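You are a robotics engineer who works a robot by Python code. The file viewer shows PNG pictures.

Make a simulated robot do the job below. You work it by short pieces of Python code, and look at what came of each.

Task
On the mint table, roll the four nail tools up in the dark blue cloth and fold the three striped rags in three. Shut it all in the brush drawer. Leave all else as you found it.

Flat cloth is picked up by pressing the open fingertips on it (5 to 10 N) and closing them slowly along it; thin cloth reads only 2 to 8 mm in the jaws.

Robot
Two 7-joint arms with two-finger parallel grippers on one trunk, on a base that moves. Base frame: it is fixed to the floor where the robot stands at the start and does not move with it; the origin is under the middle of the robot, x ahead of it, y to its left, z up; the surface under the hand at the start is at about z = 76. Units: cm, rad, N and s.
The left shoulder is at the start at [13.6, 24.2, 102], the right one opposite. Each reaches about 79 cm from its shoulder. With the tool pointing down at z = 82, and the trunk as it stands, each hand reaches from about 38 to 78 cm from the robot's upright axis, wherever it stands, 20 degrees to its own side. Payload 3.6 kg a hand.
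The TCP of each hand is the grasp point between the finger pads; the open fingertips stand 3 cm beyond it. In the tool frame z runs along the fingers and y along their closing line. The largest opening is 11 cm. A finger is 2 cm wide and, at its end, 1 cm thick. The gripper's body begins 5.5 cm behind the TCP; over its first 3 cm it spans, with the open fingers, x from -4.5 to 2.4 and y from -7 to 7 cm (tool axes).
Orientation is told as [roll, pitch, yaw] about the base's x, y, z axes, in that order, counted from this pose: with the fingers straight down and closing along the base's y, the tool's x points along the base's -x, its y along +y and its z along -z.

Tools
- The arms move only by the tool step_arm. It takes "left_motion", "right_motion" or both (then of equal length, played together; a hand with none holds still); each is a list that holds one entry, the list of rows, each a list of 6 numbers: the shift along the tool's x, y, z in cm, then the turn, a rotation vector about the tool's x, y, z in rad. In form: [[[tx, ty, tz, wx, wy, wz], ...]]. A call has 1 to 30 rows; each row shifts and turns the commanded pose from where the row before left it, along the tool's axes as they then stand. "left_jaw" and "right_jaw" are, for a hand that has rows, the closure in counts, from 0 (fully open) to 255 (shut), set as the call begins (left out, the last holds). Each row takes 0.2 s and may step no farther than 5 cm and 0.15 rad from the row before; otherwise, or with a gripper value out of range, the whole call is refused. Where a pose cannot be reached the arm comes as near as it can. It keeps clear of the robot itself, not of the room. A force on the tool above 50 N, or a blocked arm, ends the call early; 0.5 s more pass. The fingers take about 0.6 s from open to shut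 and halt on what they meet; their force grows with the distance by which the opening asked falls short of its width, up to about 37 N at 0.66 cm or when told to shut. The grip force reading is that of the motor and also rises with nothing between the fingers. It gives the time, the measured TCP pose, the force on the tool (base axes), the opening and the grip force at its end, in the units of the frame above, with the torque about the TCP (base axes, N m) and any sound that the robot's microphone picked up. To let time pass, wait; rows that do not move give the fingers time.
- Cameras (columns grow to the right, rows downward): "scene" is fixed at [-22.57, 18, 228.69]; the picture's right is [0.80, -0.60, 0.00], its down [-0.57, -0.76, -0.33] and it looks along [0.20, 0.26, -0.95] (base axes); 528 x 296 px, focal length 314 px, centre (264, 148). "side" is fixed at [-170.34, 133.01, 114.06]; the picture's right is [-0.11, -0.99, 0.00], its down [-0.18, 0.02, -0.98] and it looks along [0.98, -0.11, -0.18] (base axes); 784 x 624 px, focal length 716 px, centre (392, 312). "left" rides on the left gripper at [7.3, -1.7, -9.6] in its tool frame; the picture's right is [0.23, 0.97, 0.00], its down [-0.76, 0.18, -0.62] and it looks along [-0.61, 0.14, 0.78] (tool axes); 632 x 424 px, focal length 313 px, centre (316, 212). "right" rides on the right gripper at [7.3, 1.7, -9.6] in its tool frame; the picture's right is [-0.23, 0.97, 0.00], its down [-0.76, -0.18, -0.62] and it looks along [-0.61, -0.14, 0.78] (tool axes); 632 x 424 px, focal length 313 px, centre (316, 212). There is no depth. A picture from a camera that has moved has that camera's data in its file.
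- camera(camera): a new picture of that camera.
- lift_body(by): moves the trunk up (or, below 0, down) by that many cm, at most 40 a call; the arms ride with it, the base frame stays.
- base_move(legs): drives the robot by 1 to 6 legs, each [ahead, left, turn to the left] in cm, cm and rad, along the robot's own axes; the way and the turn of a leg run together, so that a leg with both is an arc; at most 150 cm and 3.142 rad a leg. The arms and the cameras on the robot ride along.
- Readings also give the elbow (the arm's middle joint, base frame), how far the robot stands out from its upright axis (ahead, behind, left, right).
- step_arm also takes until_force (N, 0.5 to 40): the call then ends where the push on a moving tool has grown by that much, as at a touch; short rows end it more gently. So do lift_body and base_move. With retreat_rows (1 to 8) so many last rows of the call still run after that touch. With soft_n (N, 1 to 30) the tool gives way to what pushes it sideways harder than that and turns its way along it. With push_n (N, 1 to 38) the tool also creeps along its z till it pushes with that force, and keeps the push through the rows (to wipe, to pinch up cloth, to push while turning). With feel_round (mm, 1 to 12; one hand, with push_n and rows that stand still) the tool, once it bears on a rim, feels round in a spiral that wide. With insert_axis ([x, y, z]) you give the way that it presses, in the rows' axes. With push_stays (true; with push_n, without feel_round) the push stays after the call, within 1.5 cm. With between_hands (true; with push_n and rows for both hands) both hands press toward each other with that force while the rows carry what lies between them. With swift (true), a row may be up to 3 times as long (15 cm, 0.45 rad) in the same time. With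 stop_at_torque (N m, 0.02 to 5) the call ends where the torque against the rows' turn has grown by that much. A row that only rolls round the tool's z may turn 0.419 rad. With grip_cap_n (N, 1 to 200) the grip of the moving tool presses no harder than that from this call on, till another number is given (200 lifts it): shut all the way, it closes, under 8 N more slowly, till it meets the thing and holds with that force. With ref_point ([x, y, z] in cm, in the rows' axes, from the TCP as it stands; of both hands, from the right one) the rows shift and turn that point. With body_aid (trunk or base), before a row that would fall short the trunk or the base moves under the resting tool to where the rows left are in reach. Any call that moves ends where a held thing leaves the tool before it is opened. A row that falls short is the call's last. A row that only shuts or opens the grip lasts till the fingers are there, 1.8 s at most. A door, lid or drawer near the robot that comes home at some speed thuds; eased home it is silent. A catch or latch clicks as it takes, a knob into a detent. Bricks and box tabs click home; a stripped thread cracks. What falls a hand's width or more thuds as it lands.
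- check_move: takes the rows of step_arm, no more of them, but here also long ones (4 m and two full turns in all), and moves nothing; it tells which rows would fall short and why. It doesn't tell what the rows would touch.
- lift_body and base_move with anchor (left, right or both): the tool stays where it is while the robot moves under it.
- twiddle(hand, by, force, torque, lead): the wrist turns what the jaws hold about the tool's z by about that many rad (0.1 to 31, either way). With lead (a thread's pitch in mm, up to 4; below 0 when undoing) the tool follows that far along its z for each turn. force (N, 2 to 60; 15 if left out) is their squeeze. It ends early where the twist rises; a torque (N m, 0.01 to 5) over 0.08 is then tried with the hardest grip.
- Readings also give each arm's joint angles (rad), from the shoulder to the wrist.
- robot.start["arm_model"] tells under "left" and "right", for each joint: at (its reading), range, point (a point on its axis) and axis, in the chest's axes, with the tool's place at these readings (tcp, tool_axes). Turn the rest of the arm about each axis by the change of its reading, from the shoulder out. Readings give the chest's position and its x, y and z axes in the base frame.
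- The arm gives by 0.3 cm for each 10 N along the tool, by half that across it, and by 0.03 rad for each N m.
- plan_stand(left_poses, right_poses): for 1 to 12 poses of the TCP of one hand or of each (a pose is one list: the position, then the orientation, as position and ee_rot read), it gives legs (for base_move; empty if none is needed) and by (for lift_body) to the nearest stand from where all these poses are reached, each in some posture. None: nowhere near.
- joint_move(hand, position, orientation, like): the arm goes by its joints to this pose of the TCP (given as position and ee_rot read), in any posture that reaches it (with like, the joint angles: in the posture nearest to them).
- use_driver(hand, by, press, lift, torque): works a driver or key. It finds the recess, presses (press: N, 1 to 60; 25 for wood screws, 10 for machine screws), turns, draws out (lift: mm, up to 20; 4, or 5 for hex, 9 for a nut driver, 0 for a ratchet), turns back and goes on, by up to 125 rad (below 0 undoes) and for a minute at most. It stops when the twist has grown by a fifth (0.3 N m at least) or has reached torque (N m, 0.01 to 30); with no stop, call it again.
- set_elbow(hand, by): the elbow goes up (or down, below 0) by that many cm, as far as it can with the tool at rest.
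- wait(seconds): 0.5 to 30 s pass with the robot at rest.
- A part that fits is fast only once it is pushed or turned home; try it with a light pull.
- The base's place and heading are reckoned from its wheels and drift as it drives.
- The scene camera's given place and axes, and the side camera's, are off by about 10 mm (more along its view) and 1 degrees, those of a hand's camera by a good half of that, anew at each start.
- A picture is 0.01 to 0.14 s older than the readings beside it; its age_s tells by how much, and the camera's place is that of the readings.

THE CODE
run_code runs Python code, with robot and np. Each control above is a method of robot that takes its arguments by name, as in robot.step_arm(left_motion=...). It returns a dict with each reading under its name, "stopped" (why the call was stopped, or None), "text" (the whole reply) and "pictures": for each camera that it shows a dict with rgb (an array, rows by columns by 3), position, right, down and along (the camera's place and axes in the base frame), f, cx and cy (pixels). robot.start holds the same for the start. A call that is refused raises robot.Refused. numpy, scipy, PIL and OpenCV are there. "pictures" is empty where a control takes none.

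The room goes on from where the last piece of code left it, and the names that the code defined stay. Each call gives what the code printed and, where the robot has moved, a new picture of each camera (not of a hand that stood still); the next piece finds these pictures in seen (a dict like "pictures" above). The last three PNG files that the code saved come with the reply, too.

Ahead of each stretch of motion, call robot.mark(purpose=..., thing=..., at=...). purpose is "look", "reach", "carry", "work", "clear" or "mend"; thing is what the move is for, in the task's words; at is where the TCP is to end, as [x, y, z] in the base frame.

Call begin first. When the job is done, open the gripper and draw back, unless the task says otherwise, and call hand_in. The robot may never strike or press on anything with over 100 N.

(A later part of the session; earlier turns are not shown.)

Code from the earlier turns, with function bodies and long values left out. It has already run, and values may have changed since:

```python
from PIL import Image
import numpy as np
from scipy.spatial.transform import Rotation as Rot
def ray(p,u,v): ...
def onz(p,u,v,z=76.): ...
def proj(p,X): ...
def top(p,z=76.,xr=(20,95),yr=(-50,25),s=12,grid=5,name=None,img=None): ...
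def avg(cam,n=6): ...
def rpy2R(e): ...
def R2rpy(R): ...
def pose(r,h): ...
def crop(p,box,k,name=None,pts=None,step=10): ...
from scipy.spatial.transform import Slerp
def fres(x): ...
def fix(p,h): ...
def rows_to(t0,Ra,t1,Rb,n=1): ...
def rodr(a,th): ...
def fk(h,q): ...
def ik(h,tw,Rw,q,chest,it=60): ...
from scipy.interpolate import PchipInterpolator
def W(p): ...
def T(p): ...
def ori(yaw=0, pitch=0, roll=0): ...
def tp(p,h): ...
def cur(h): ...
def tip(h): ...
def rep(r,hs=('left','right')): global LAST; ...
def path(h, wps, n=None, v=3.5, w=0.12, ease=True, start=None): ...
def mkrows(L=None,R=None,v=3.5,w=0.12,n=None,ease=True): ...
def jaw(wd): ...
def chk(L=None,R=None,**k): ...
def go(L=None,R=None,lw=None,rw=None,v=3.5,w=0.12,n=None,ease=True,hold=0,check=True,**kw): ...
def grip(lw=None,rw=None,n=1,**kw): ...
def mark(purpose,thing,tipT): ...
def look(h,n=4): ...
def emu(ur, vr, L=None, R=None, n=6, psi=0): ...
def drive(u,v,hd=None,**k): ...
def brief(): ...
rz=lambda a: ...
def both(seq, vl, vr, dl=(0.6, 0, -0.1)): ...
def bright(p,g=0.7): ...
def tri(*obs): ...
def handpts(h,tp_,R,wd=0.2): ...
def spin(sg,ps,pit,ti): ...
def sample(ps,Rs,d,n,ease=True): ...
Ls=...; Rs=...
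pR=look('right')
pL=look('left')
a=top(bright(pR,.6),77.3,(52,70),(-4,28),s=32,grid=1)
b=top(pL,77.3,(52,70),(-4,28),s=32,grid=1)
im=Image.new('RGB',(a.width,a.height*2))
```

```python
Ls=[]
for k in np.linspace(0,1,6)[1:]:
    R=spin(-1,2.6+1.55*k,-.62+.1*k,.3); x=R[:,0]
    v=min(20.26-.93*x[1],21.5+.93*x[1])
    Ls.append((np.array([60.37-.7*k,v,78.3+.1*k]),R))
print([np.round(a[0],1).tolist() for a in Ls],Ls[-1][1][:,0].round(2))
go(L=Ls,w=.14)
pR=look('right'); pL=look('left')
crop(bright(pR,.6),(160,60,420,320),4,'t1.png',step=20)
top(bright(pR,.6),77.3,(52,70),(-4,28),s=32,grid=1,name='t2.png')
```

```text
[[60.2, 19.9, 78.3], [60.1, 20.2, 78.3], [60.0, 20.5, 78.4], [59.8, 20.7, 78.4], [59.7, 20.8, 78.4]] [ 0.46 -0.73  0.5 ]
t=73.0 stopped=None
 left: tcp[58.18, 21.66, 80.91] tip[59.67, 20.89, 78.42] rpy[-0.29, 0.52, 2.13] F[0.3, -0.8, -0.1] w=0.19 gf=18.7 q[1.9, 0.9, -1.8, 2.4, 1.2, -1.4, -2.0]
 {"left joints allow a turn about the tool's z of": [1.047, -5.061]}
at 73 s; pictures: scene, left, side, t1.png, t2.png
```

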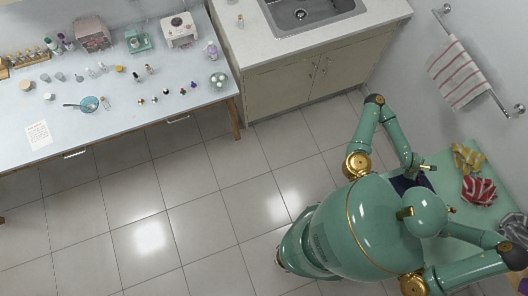

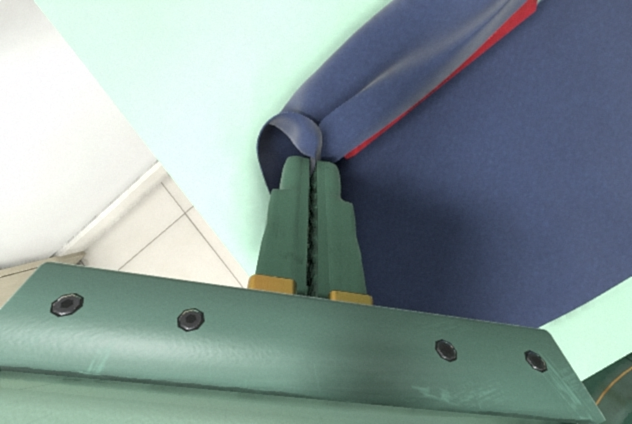

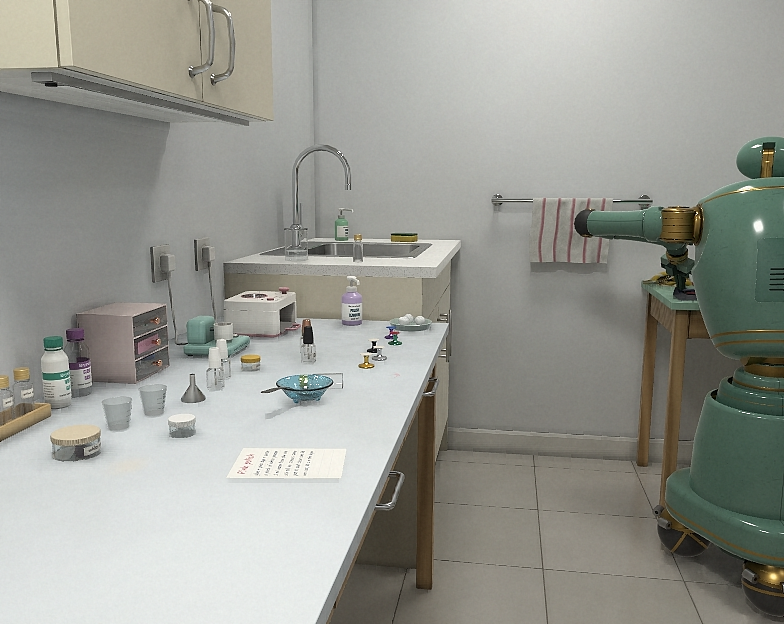

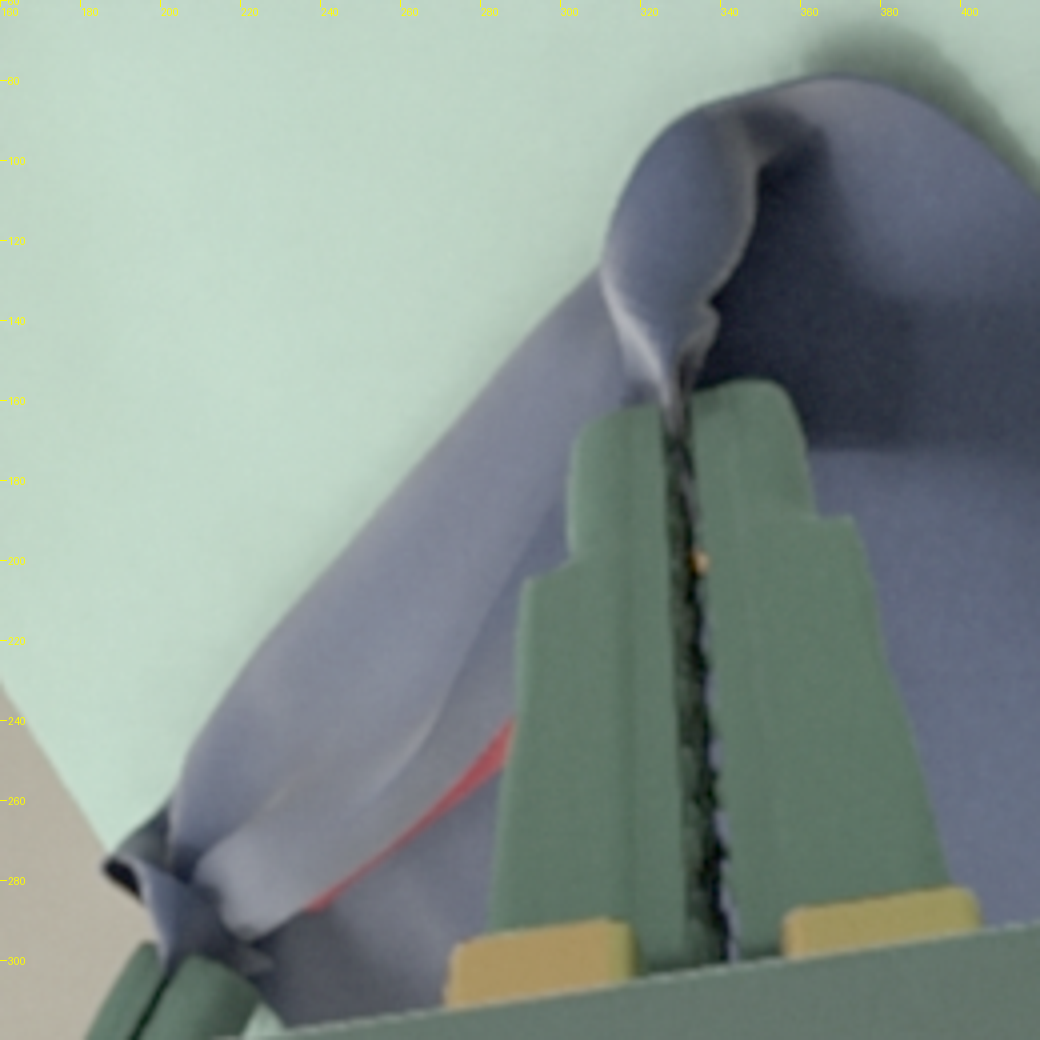

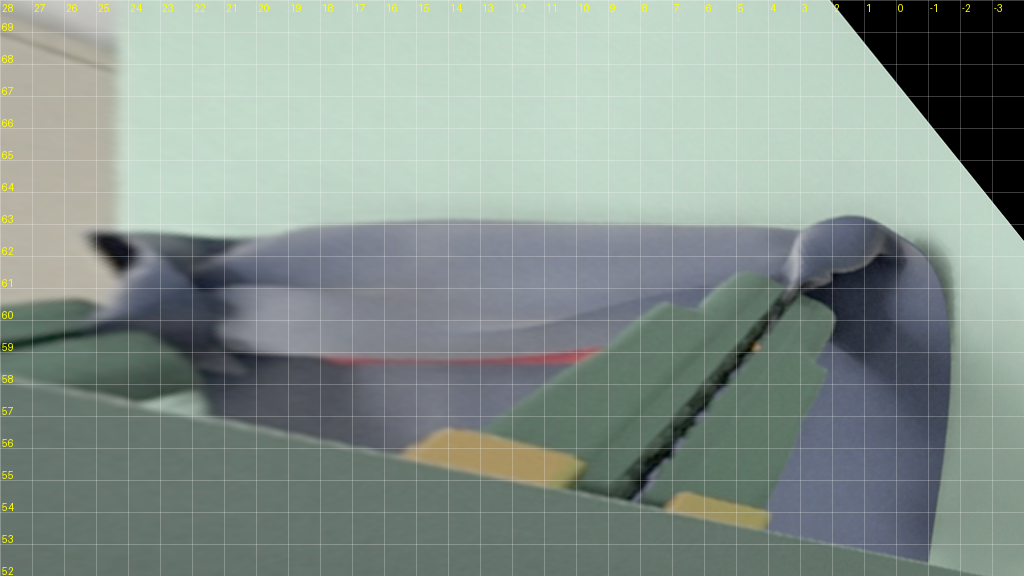

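```python
go(L=[(tip('left')+[-1,0,-.4],None)],R=[(tip('right')+[-1,-.1,-.6],None)],n=3,ease=False,check=False)
mark('clear','dark blue cloth',[57,3,81])
grip(lw=2.4,rw=2.4)
mark('reach','dark blue cloth, near corners',[46.3,1.3,76.3])
tl,tr=tip('left'),tip('right')
Ls=[(tl+[-1.5,.8,2.2],None),([54,23,82.5],spin(-1,3.6,-.35,.2)),([50.5,23.3,82.5],spin(-1,3.,-.15,.1)),([48,23.3,82],spin(-1,2.6,0,0)),([46.6,23.3,80.5],ori(-2.356))]
Rs=[(tr+[-1.5,-.6,2.2],None),([54,1,82.5],spin(1,1.6,-.55,.2)),([50.5,1,82.5],spin(1,.7,-.35,.1)),([48,1.2,82],spin(1,-.1,-.12,0)),([46.3,1.3,80.5],ori(-.785))]
print(chk(L=Ls,R=Rs,w=.14))
go(L=Ls,R=Rs,w=.14)
pR=look('right'); pL=look('left')
top(bright(pR),76.25,(40,70),(-8,32),s=28,grid=1,name='t1.png');top(pL,76.25,(40,70),(-8,32),s=28,grid=1,name='t2.png')
```

```text
t=74.0 stopped=None
 left: tcp[57.19, 21.65, 80.42] tip[58.68, 20.88, 77.93] rpy[-0.29, 0.52, 2.13] F[0.6, -0.7, 0.1] w=0.19 gf=19.4 q[1.9, 0.9, -1.8, 2.5, 1.2, -1.4, -2.0]
 right: tcp[57.09, 2.26, 80.11] tip[58.83, 2.98, 77.78] rpy[-0.61, 0.33, 2.4] F[1.2, 1.0, 0.7] w=0.19 gf=18.9 q[2.6, 0.0, -2.5, 2.4, -2.9, 0.9, -3.0]
 {"left joints allow a turn about the tool's z of": [1.396, -5.061], "right joints allow a turn about the tool's z of": [6.283, 0.0]}
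t=74.6 stopped=None
 left: tcp[57.14, 21.63, 80.49] tip[58.62, 20.87, 78.0] rpy[-0.29, 0.52, 2.13] F[0.4, -0.3, -0.4] w=2.39 gf=0.0 q[1.9, 0.9, -1.8, 2.5, 1.2, -1.4, -2.0]
 right: tcp[57.06, 2.22, 80.09] tip[58.8, 2.94, 77.76] rpy[-0.61, 0.33, 2.4] F[1.1, 0.7, 0.5] w=2.39 gf=0.1 q[2.6, 0.0, -2.5, 2.4, -2.9, 0.9, -3.0]
 {'left_mean force': [0.29, -0.56, -0.12], 'right_mean force': [1.16, 0.29, 0.71], "left joints allow a turn about the tool's z of": [1.396, -5.061], "right joints allow a turn about the tool's z of": [6.283, 0.0]}
26 rows: left hand would fall short: row 1, 2, 3 (row 1: joint 4 at its end (1 is at the shoulder); short by 0.8 cm and 0.0 rad; another posture of the arm reaches the last pose; with body_aid the robot looks for a place from which the rows are in reach)
right hand would fall short: row 5, 8 (row 5: joint 4 at its end (1 is at the shoulder); short by 0.7 cm and 0.14 rad; another posture of the arm reaches the last pose; with body_aid the robot looks for a place from which the rows are in reach)
Traceback (most recent call last):
  File "code28", line 10, in <module>
    go(L=Ls,R=Rs,w=.14)
    ~~^^^^^^^^^^^^^^^^^
  File "code6", line 64, in go
    if 'short' in tx: raise RuntimeError(tx)
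                      ^^^^^^^^^^^^^^^^^^^^^^
RuntimeError: left hand would fall short: row 1, 2, 3 (row 1: joint 4 at its end (1 is at the shoulder); short by 0.8 cm and 0.0 rad; another posture of the arm reaches the last pose; with body_aid the robot looks for a place from which the rows are in reach)
right hand would fall short: row 5, 8 (row 5: joint 4 at its end (1 is at the shoulder); short by 0.7 cm and 0.14 rad; another posture of the arm reaches the last pose; with body_aid the robot looks for a place from which the rows are in reach)
at 75 s; pictures: scene, right, left, side
```

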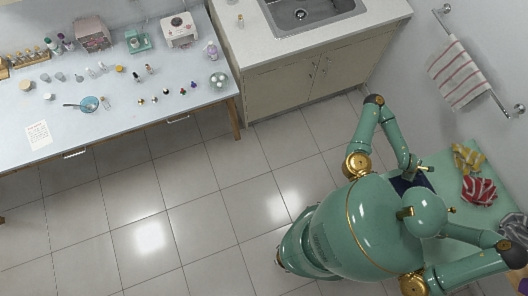

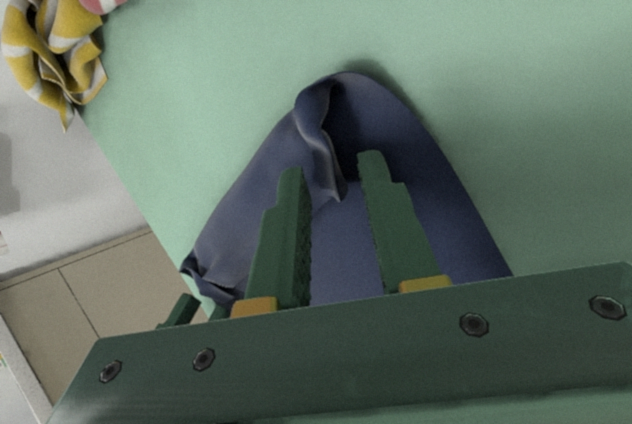

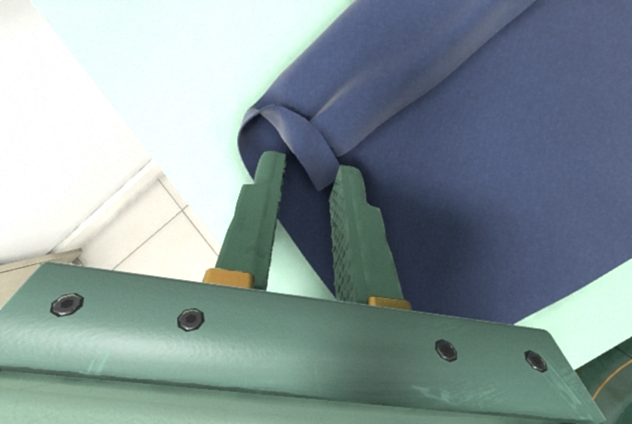

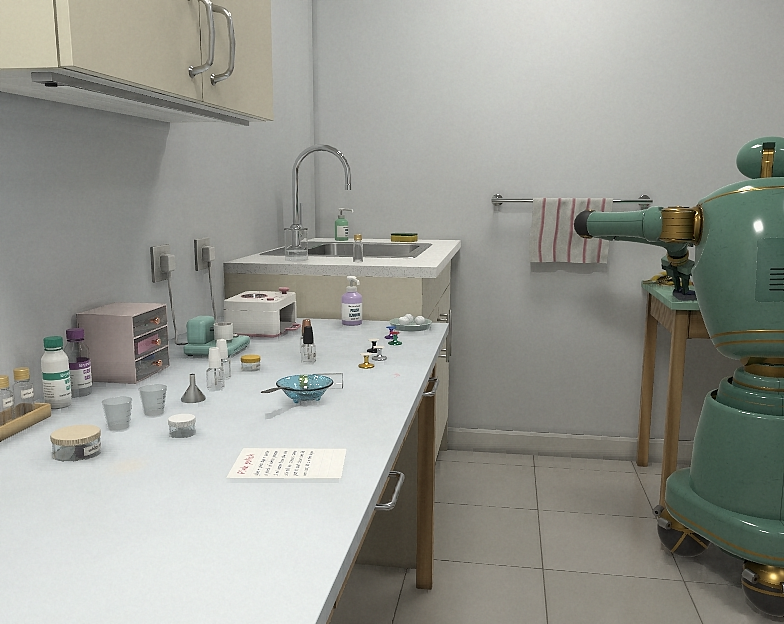

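```python
Ls=[(tl+[.4,.6,2.2],spin(-1,4.1,-.47,.3)),([57,23,82],spin(-1,3.6,-.25,.2)),([53,23.3,82],spin(-1,3.,-.05,.1)),([49,23.3,81.5],spin(-1,2.6,.05,0)),([46.6,23.3,80],ori(-2.356,.08))]
Rs=[(tr+[.6,-.6,2.2],spin(1,2.5,-.6,.3)),([59,1,82],spin(1,1.6,-.48,.2)),([56,1,82],spin(1,.7,-.33,.1)),([51,1.2,81.5],spin(1,-.1,-.1,0)),([46.3,1.3,80],ori(-.785,.03))]
go(L=Ls,R=Rs,w=.14)
pR=look('right'); pL=look('left')
top(bright(pR),76.25,(40,70),(-8,32),s=28,grid=1,name='t1.png');top(pL,76.25,(40,70),(-8,32),s=28,grid=1,name='t2.png')
```

```text
t=80.2 stopped=None
 left: tcp[46.83, 23.24, 83.0] tip[46.59, 23.23, 80.01] rpy[-0.05, -0.06, -2.35] F[0.0, -0.4, 0.0] w=2.39 gf=0.1 q[2.4, 0.7, -2.0, 2.4, 2.2, -1.4, -0.3]
 right: tcp[46.38, 1.3, 82.97] tip[46.29, 1.29, 79.97] rpy[-0.02, 0.02, -0.78] F[-0.2, 0.6, -0.3] w=2.39 gf=0.0 q[2.3, 0.3, -2.0, 2.3, -1.7, 1.3, -0.9]
 {"left joints allow a turn about the tool's z of": [3.491, -3.665], "right joints allow a turn about the tool's z of": [4.538, -2.094]}
at 80 s; pictures: scene, right, left, side, t1.png, t2.png
```

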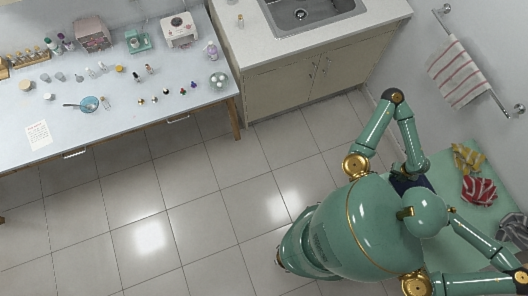

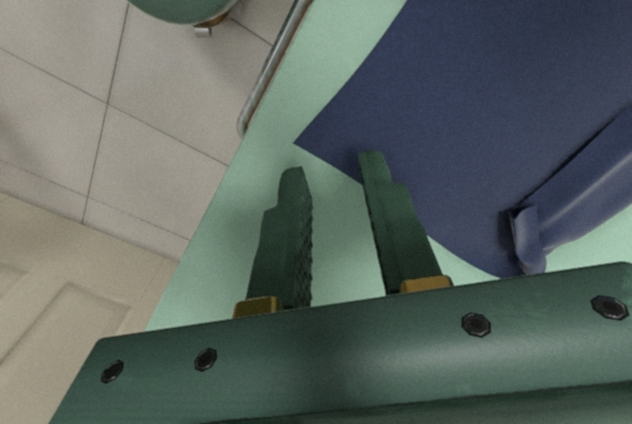

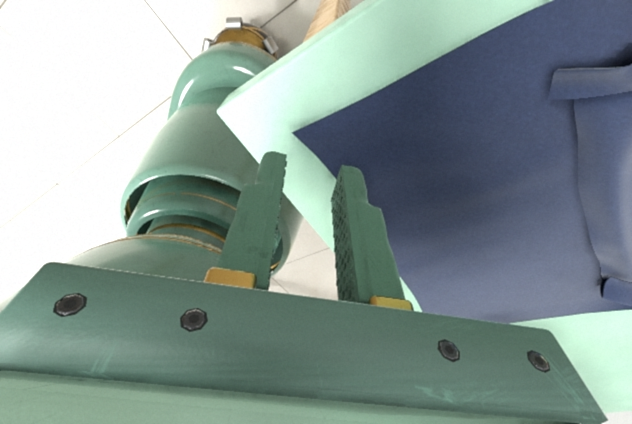

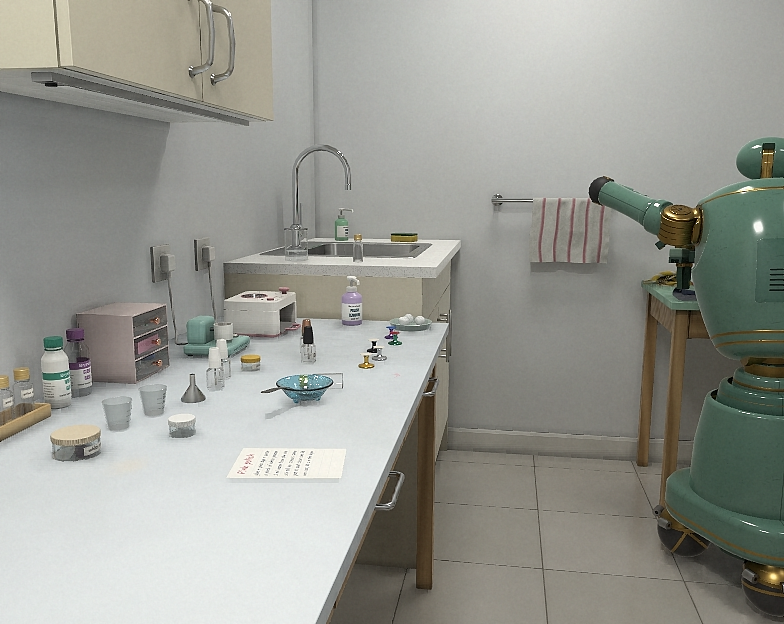

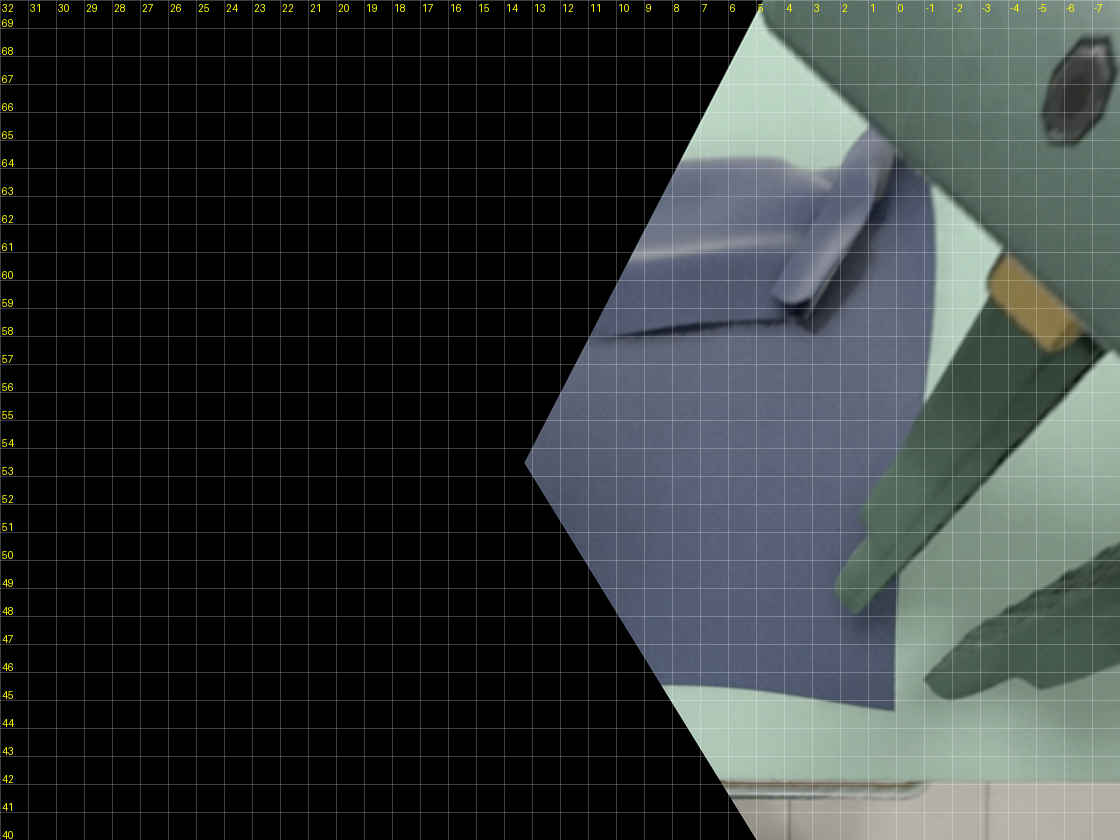

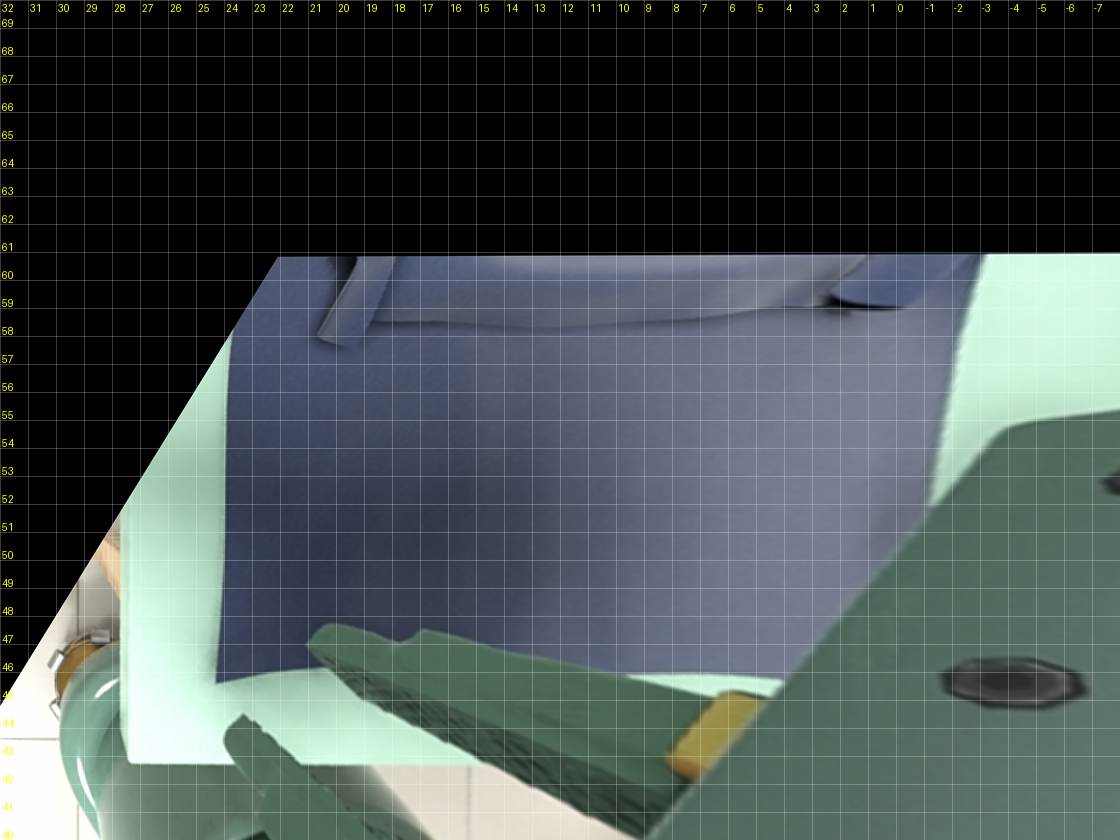

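```python
go(L=[([46.7,23.15,76.5],ori(-2.356))],R=[([45.7,1.15,76.65],ori(-.785))],v=1.5)
mark('work','dark blue cloth, near corners',[46.5,1.9,76.3])
r=grip(lw=2.4,rw=2.4,n=3,push_n=7)
r=go(L=[(tip('left')+[.7,-.7,0],None)],R=[(tip('right')+[.7,.7,0],None)],n=6,ease=False,hold=3,lw=0,rw=0,push_n=7,check=False)
```

```text
t=81.4 stopped=None
 left: tcp[46.76, 23.17, 79.45] tip[46.76, 23.19, 76.45] rpy[-0.0, 0.0, -2.35] F[0.6, -0.3, 0.3] w=2.39 gf=0.0 q[2.3, 0.7, -2.1, 2.5, 1.9, -1.4, -0.2]
 right: tcp[45.75, 1.11, 79.66] tip[45.74, 1.11, 76.66] rpy[-0.0, 0.0, -0.78] F[0.0, 0.3, 0.2] w=2.39 gf=0.2 q[2.3, 0.3, -2.0, 2.3, -1.9, 1.3, -0.8]
 {"left joints allow a turn about the tool's z of": [2.967, -3.316], "right joints allow a turn about the tool's z of": [4.538, -2.269]}
t=82.2 stopped=None
 left: tcp[46.7, 23.15, 79.24] tip[46.7, 23.16, 76.24] rpy[-0.0, 0.0, -2.35] F[-0.6, 0.6, 8.0] w=2.39 gf=0.0 q[2.3, 0.7, -2.1, 2.5, 1.9, -1.4, -0.2]
 right: tcp[45.72, 1.17, 79.22] tip[45.7, 1.17, 76.22] rpy[-0.0, 0.0, -0.78] F[-0.1, -0.8, 4.0] w=2.39 gf=0.2 q[2.3, 0.3, -2.0, 2.3, -1.9, 1.3, -0.8]
 {'left_mean force': [-0.13, -0.02, 3.23], 'right_mean force': [0.14, 0.08, 0.78], "left joints allow a turn about the tool's z of": [2.967, -3.316], "right joints allow a turn about the tool's z of": [4.538, -2.269]}
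t=84.2 stopped=None
 left: tcp[47.29, 22.49, 79.24] tip[47.29, 22.49, 76.24] rpy[-0.0, 0.0, -2.36] F[-1.0, 0.8, 7.7] w=0.0 gf=19.4 q[2.3, 0.7, -2.1, 2.5, 1.9, -1.4, -0.2]
 right: tcp[46.32, 1.78, 79.2] tip[46.32, 1.79, 76.2] rpy[0.0, 0.0, -0.79] F[-0.6, -1.7, 7.2] w=0.19 gf=18.9 q[2.3, 0.3, -2.0, 2.3, -1.9, 1.3, -0.8]
 {'left_mean force': [-0.79, 1.02, 6.82], 'right_mean force': [-1.21, -1.2, 7.43], "left joints allow a turn about the tool's z of": [2.967, -3.491], "right joints allow a turn about the tool's z of": [4.538, -2.269]}
at 84 s; pictures: scene, right, left, side
```

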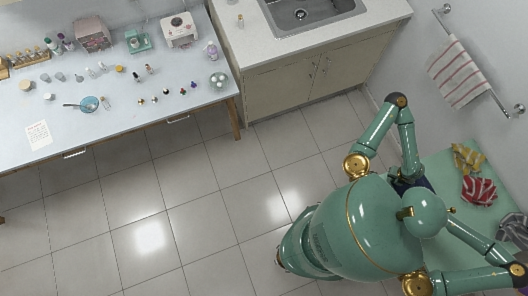

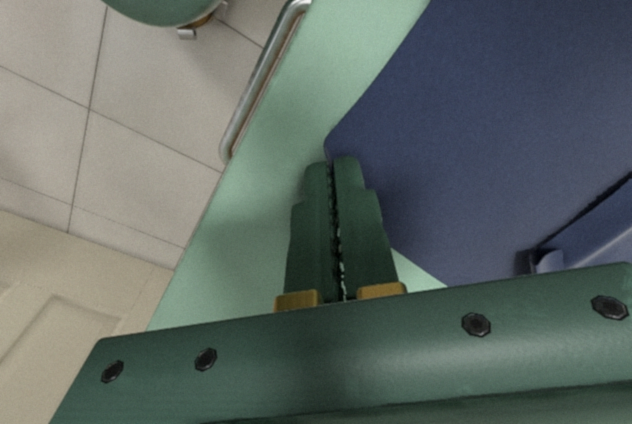

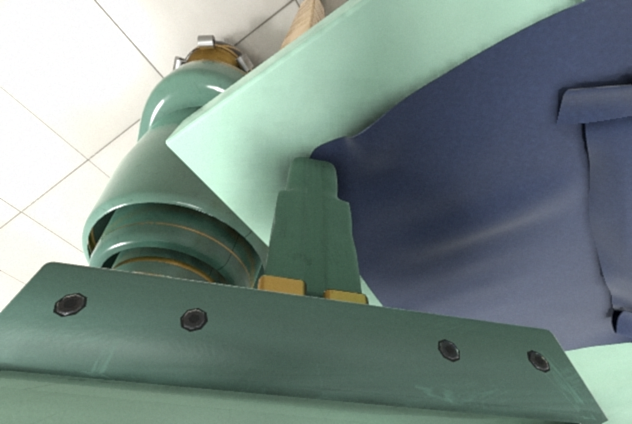

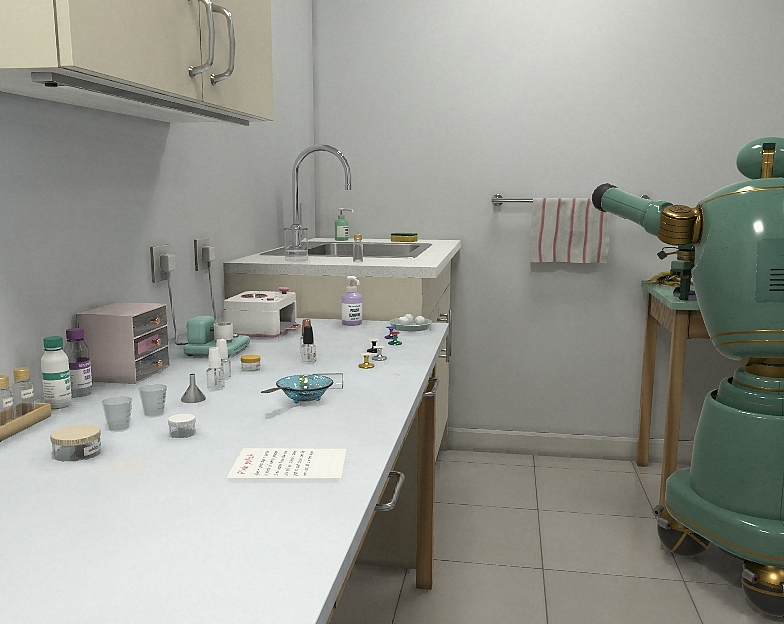

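```python
mark('mend','dark blue cloth, near left corner',[47.5,22.3,76.3])
go(L=[(tip('left')+[0,0,1.2],None)],n=2,ease=False,lw=3.0,hold=1,check=False)
pL=look('left'); top(pL,76.25,(40,60),(8,30),s=40,grid=1,name='t2.png'); crop(bright(pR:=look('right')),(260,100,420,220),6,'t1.png')
```

```text
t=84.9 stopped=None
 left: tcp[47.33, 22.5, 80.21] tip[47.33, 22.5, 77.21] rpy[0.0, 0.0, -2.36] F[-0.1, -0.2, -0.2] w=3.01 gf=0.1 q[2.3, 0.7, -2.1, 2.5, 2.0, -1.4, -0.2]
 {"left joints allow a turn about the tool's z of": [3.491, -3.491]}
at 85 s; pictures: scene, left, side, t2.png, t1.png
```

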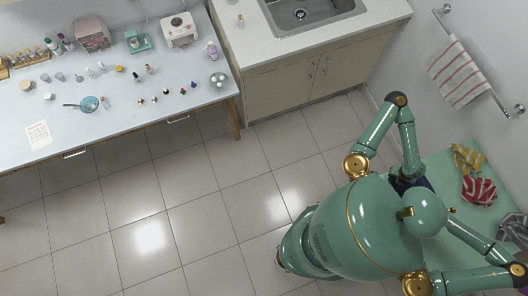

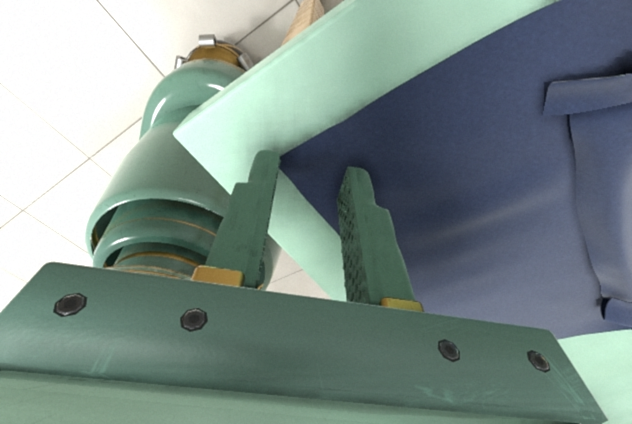

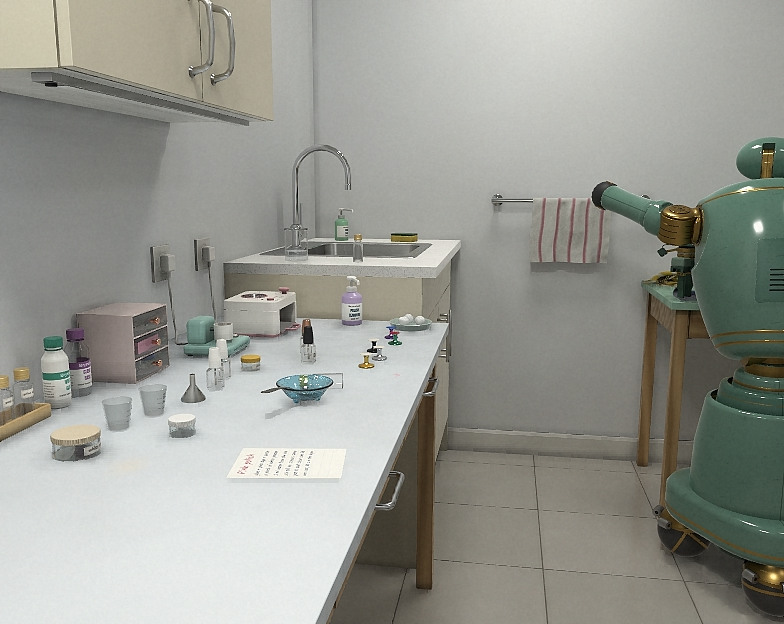

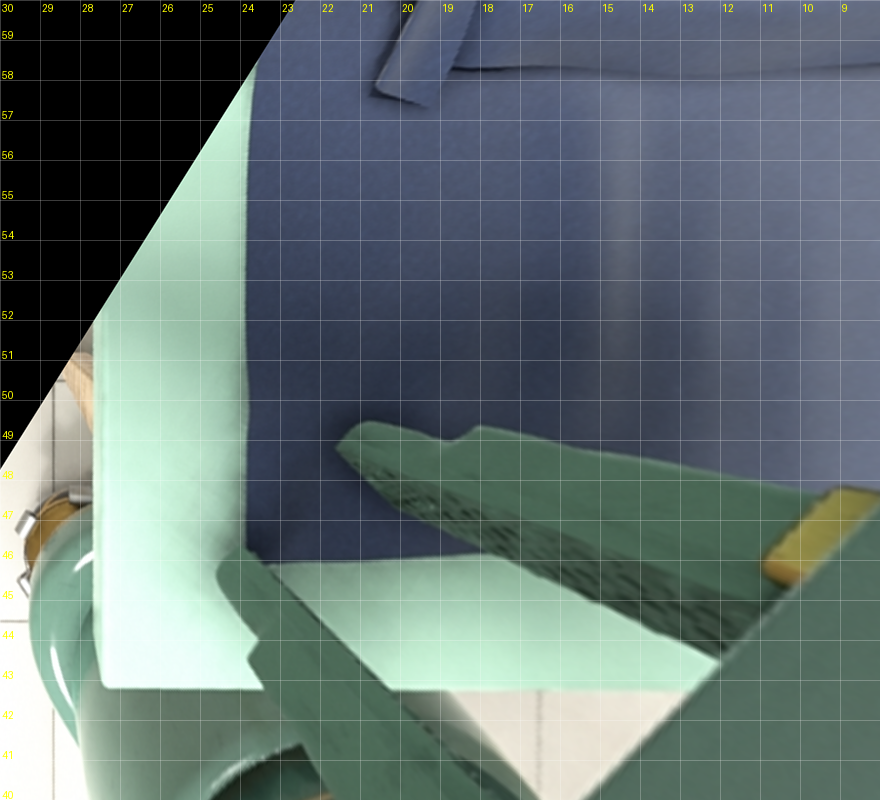

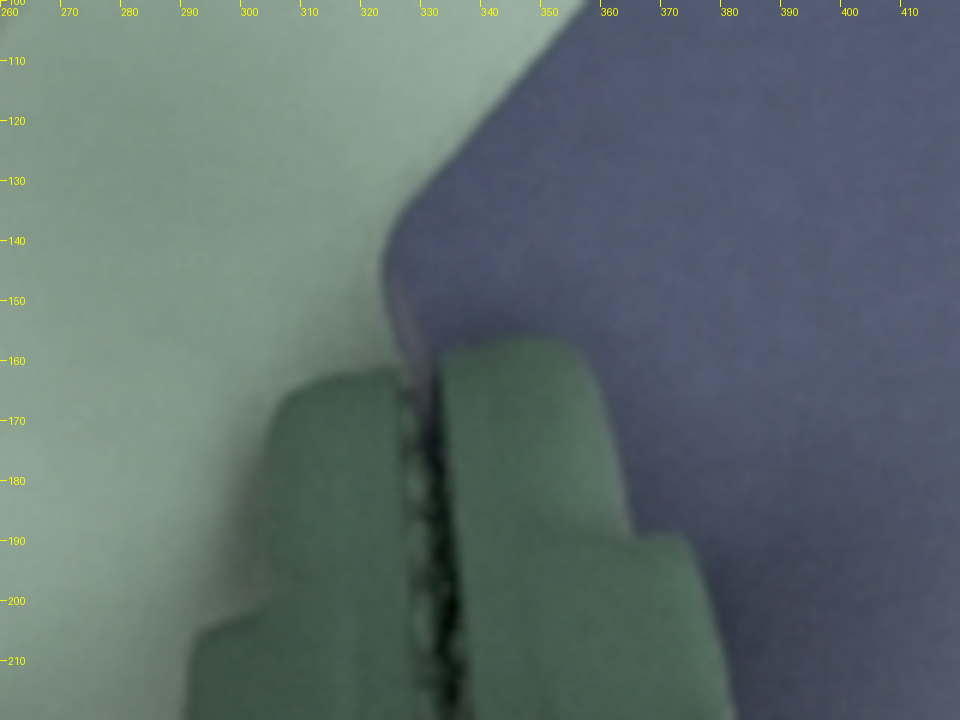

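```python
go(L=[([47.8,21.95,76.4],None)],n=2,ease=False,hold=2,push_n=7,check=False)
r=go(L=[(tip('left')+[.6,-.6,0],None)],n=7,ease=False,hold=3,lw=0,push_n=7,check=False)
```

```text
t=85.9 stopped=None
 left: tcp[47.8, 21.93, 79.24] tip[47.81, 21.93, 76.24] rpy[0.0, 0.0, -2.36] F[-1.0, 1.6, 10.4] w=2.98 gf=0.1 q[2.2, 0.7, -2.1, 2.4, 1.9, -1.4, -0.2]
 {'left_mean force': [-0.35, 1.77, 11.19], 'right_mean force': [-0.11, -0.6, 3.99], "left joints allow a turn about the tool's z of": [2.967, -3.491]}
t=88.1 stopped=None
 left: tcp[48.4, 21.38, 79.27] tip[48.41, 21.38, 76.27] rpy[0.0, 0.0, -2.36] F[-0.5, -0.0, 7.3] w=0.19 gf=18.5 q[2.2, 0.6, -2.1, 2.4, 1.9, -1.4, -0.2]
 {'left_mean force': [-0.67, 0.33, 7.48], 'right_mean force': [-0.42, -0.24, 4.4], "left joints allow a turn about the tool's z of": [2.967, -3.491]}
at 88 s; pictures: scene, left, side
```

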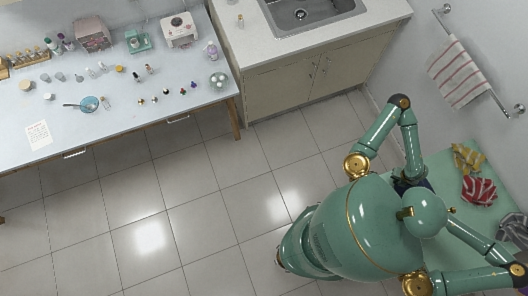

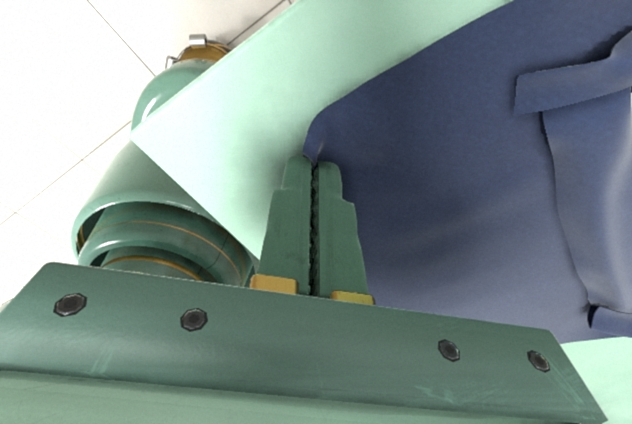

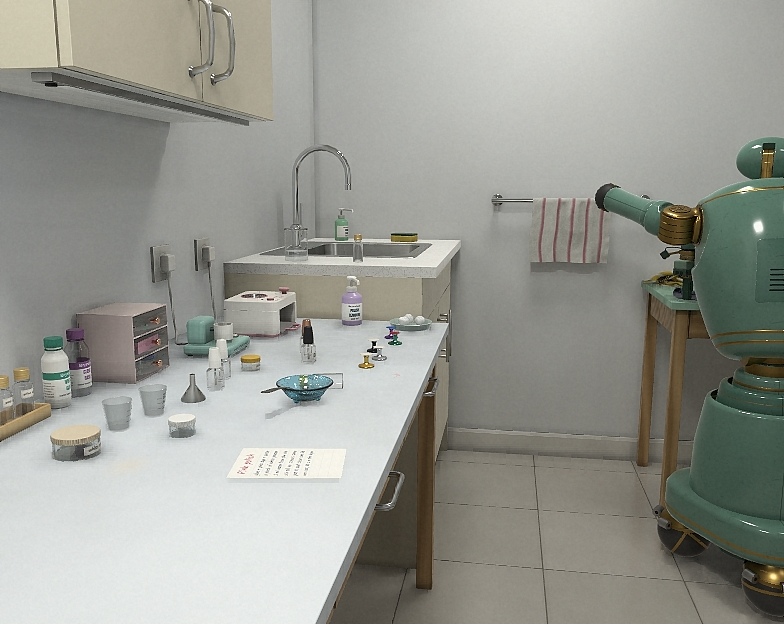

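```python
mark('work','dark blue cloth, second turn round the tools',[68.3,1.8,77.2])
def arc(piv,r0,a0,a1,r1,vv,y0,y1,pit1=0,n=8,dv=0,zb=76.3):
    out=[]
    for k in np.linspace(0,1,n+1)[1:]:
        a=a0+(a1-a0)*k; r=r0+(r1-r0)*k-.35*np.sin(np.pi*k)
        out.append(([piv-r*np.cos(a),vv+dv*np.sin(np.pi*k),zb+r*np.sin(a)],ori(y0+(y1-y0)*min(1,k*1.1),pit1*k*k)))
    return out
Ls=arc(58.5,10.0,0,np.pi-.16,8.4,21.3,-2.356,-.55,.15,dv=-.3)
Rs=arc(58.1,11.7,0,np.pi-.13,10.1,1.8,-.785,-2.6,.15,dv=.3)
print([np.round(a[0],1).tolist() for a in Rs])
go(L=Ls,R=Rs,v=2,w=.12)
pR=look('right'); pL=look('left')
top(bright(pR),77,(50,76),(-8,32),s=28,grid=1,name='t1.png');top(pL,77,(50,76),(-8,32),s=28,grid=1,name='t2.png')
crop(avg('scene',6),(380,150,480,240),10,'t3.png')
```

```text
[[47.5, 1.9, 80.5], [50.0, 2.0, 83.9], [53.5, 2.1, 86.0], [57.4, 2.1, 86.8], [61.3, 2.1, 86.2], [64.6, 2.0, 84.2], [67.0, 1.9, 81.2], [68.1, 1.8, 77.6]]
t=92.2 stopped=None
 left: tcp[67.33, 21.26, 80.27] tip[66.87, 21.26, 77.31] rpy[-0.08, 0.13, -0.56] F[0.1, -1.7, 0.4] w=0.19 gf=18.4 q[2.2, 0.4, -2.1, 1.5, 2.5, -1.5, 0.8]
 right: tcp[68.59, 1.8, 80.43] tip[68.15, 1.8, 77.46] rpy[-0.08, -0.13, -2.6] F[0.2, 1.7, -0.5] w=0.19 gf=18.8 q[2.1, 0.2, -2.0, 1.3, -1.6, 1.6, -0.1]
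 {"left joints allow a turn about the tool's z of": [4.712, -2.443], "right joints allow a turn about the tool's z of": [2.967, -2.793]}
at 92 s; pictures: scene, right, left, side, t1.png, t2.png, t3.png
```

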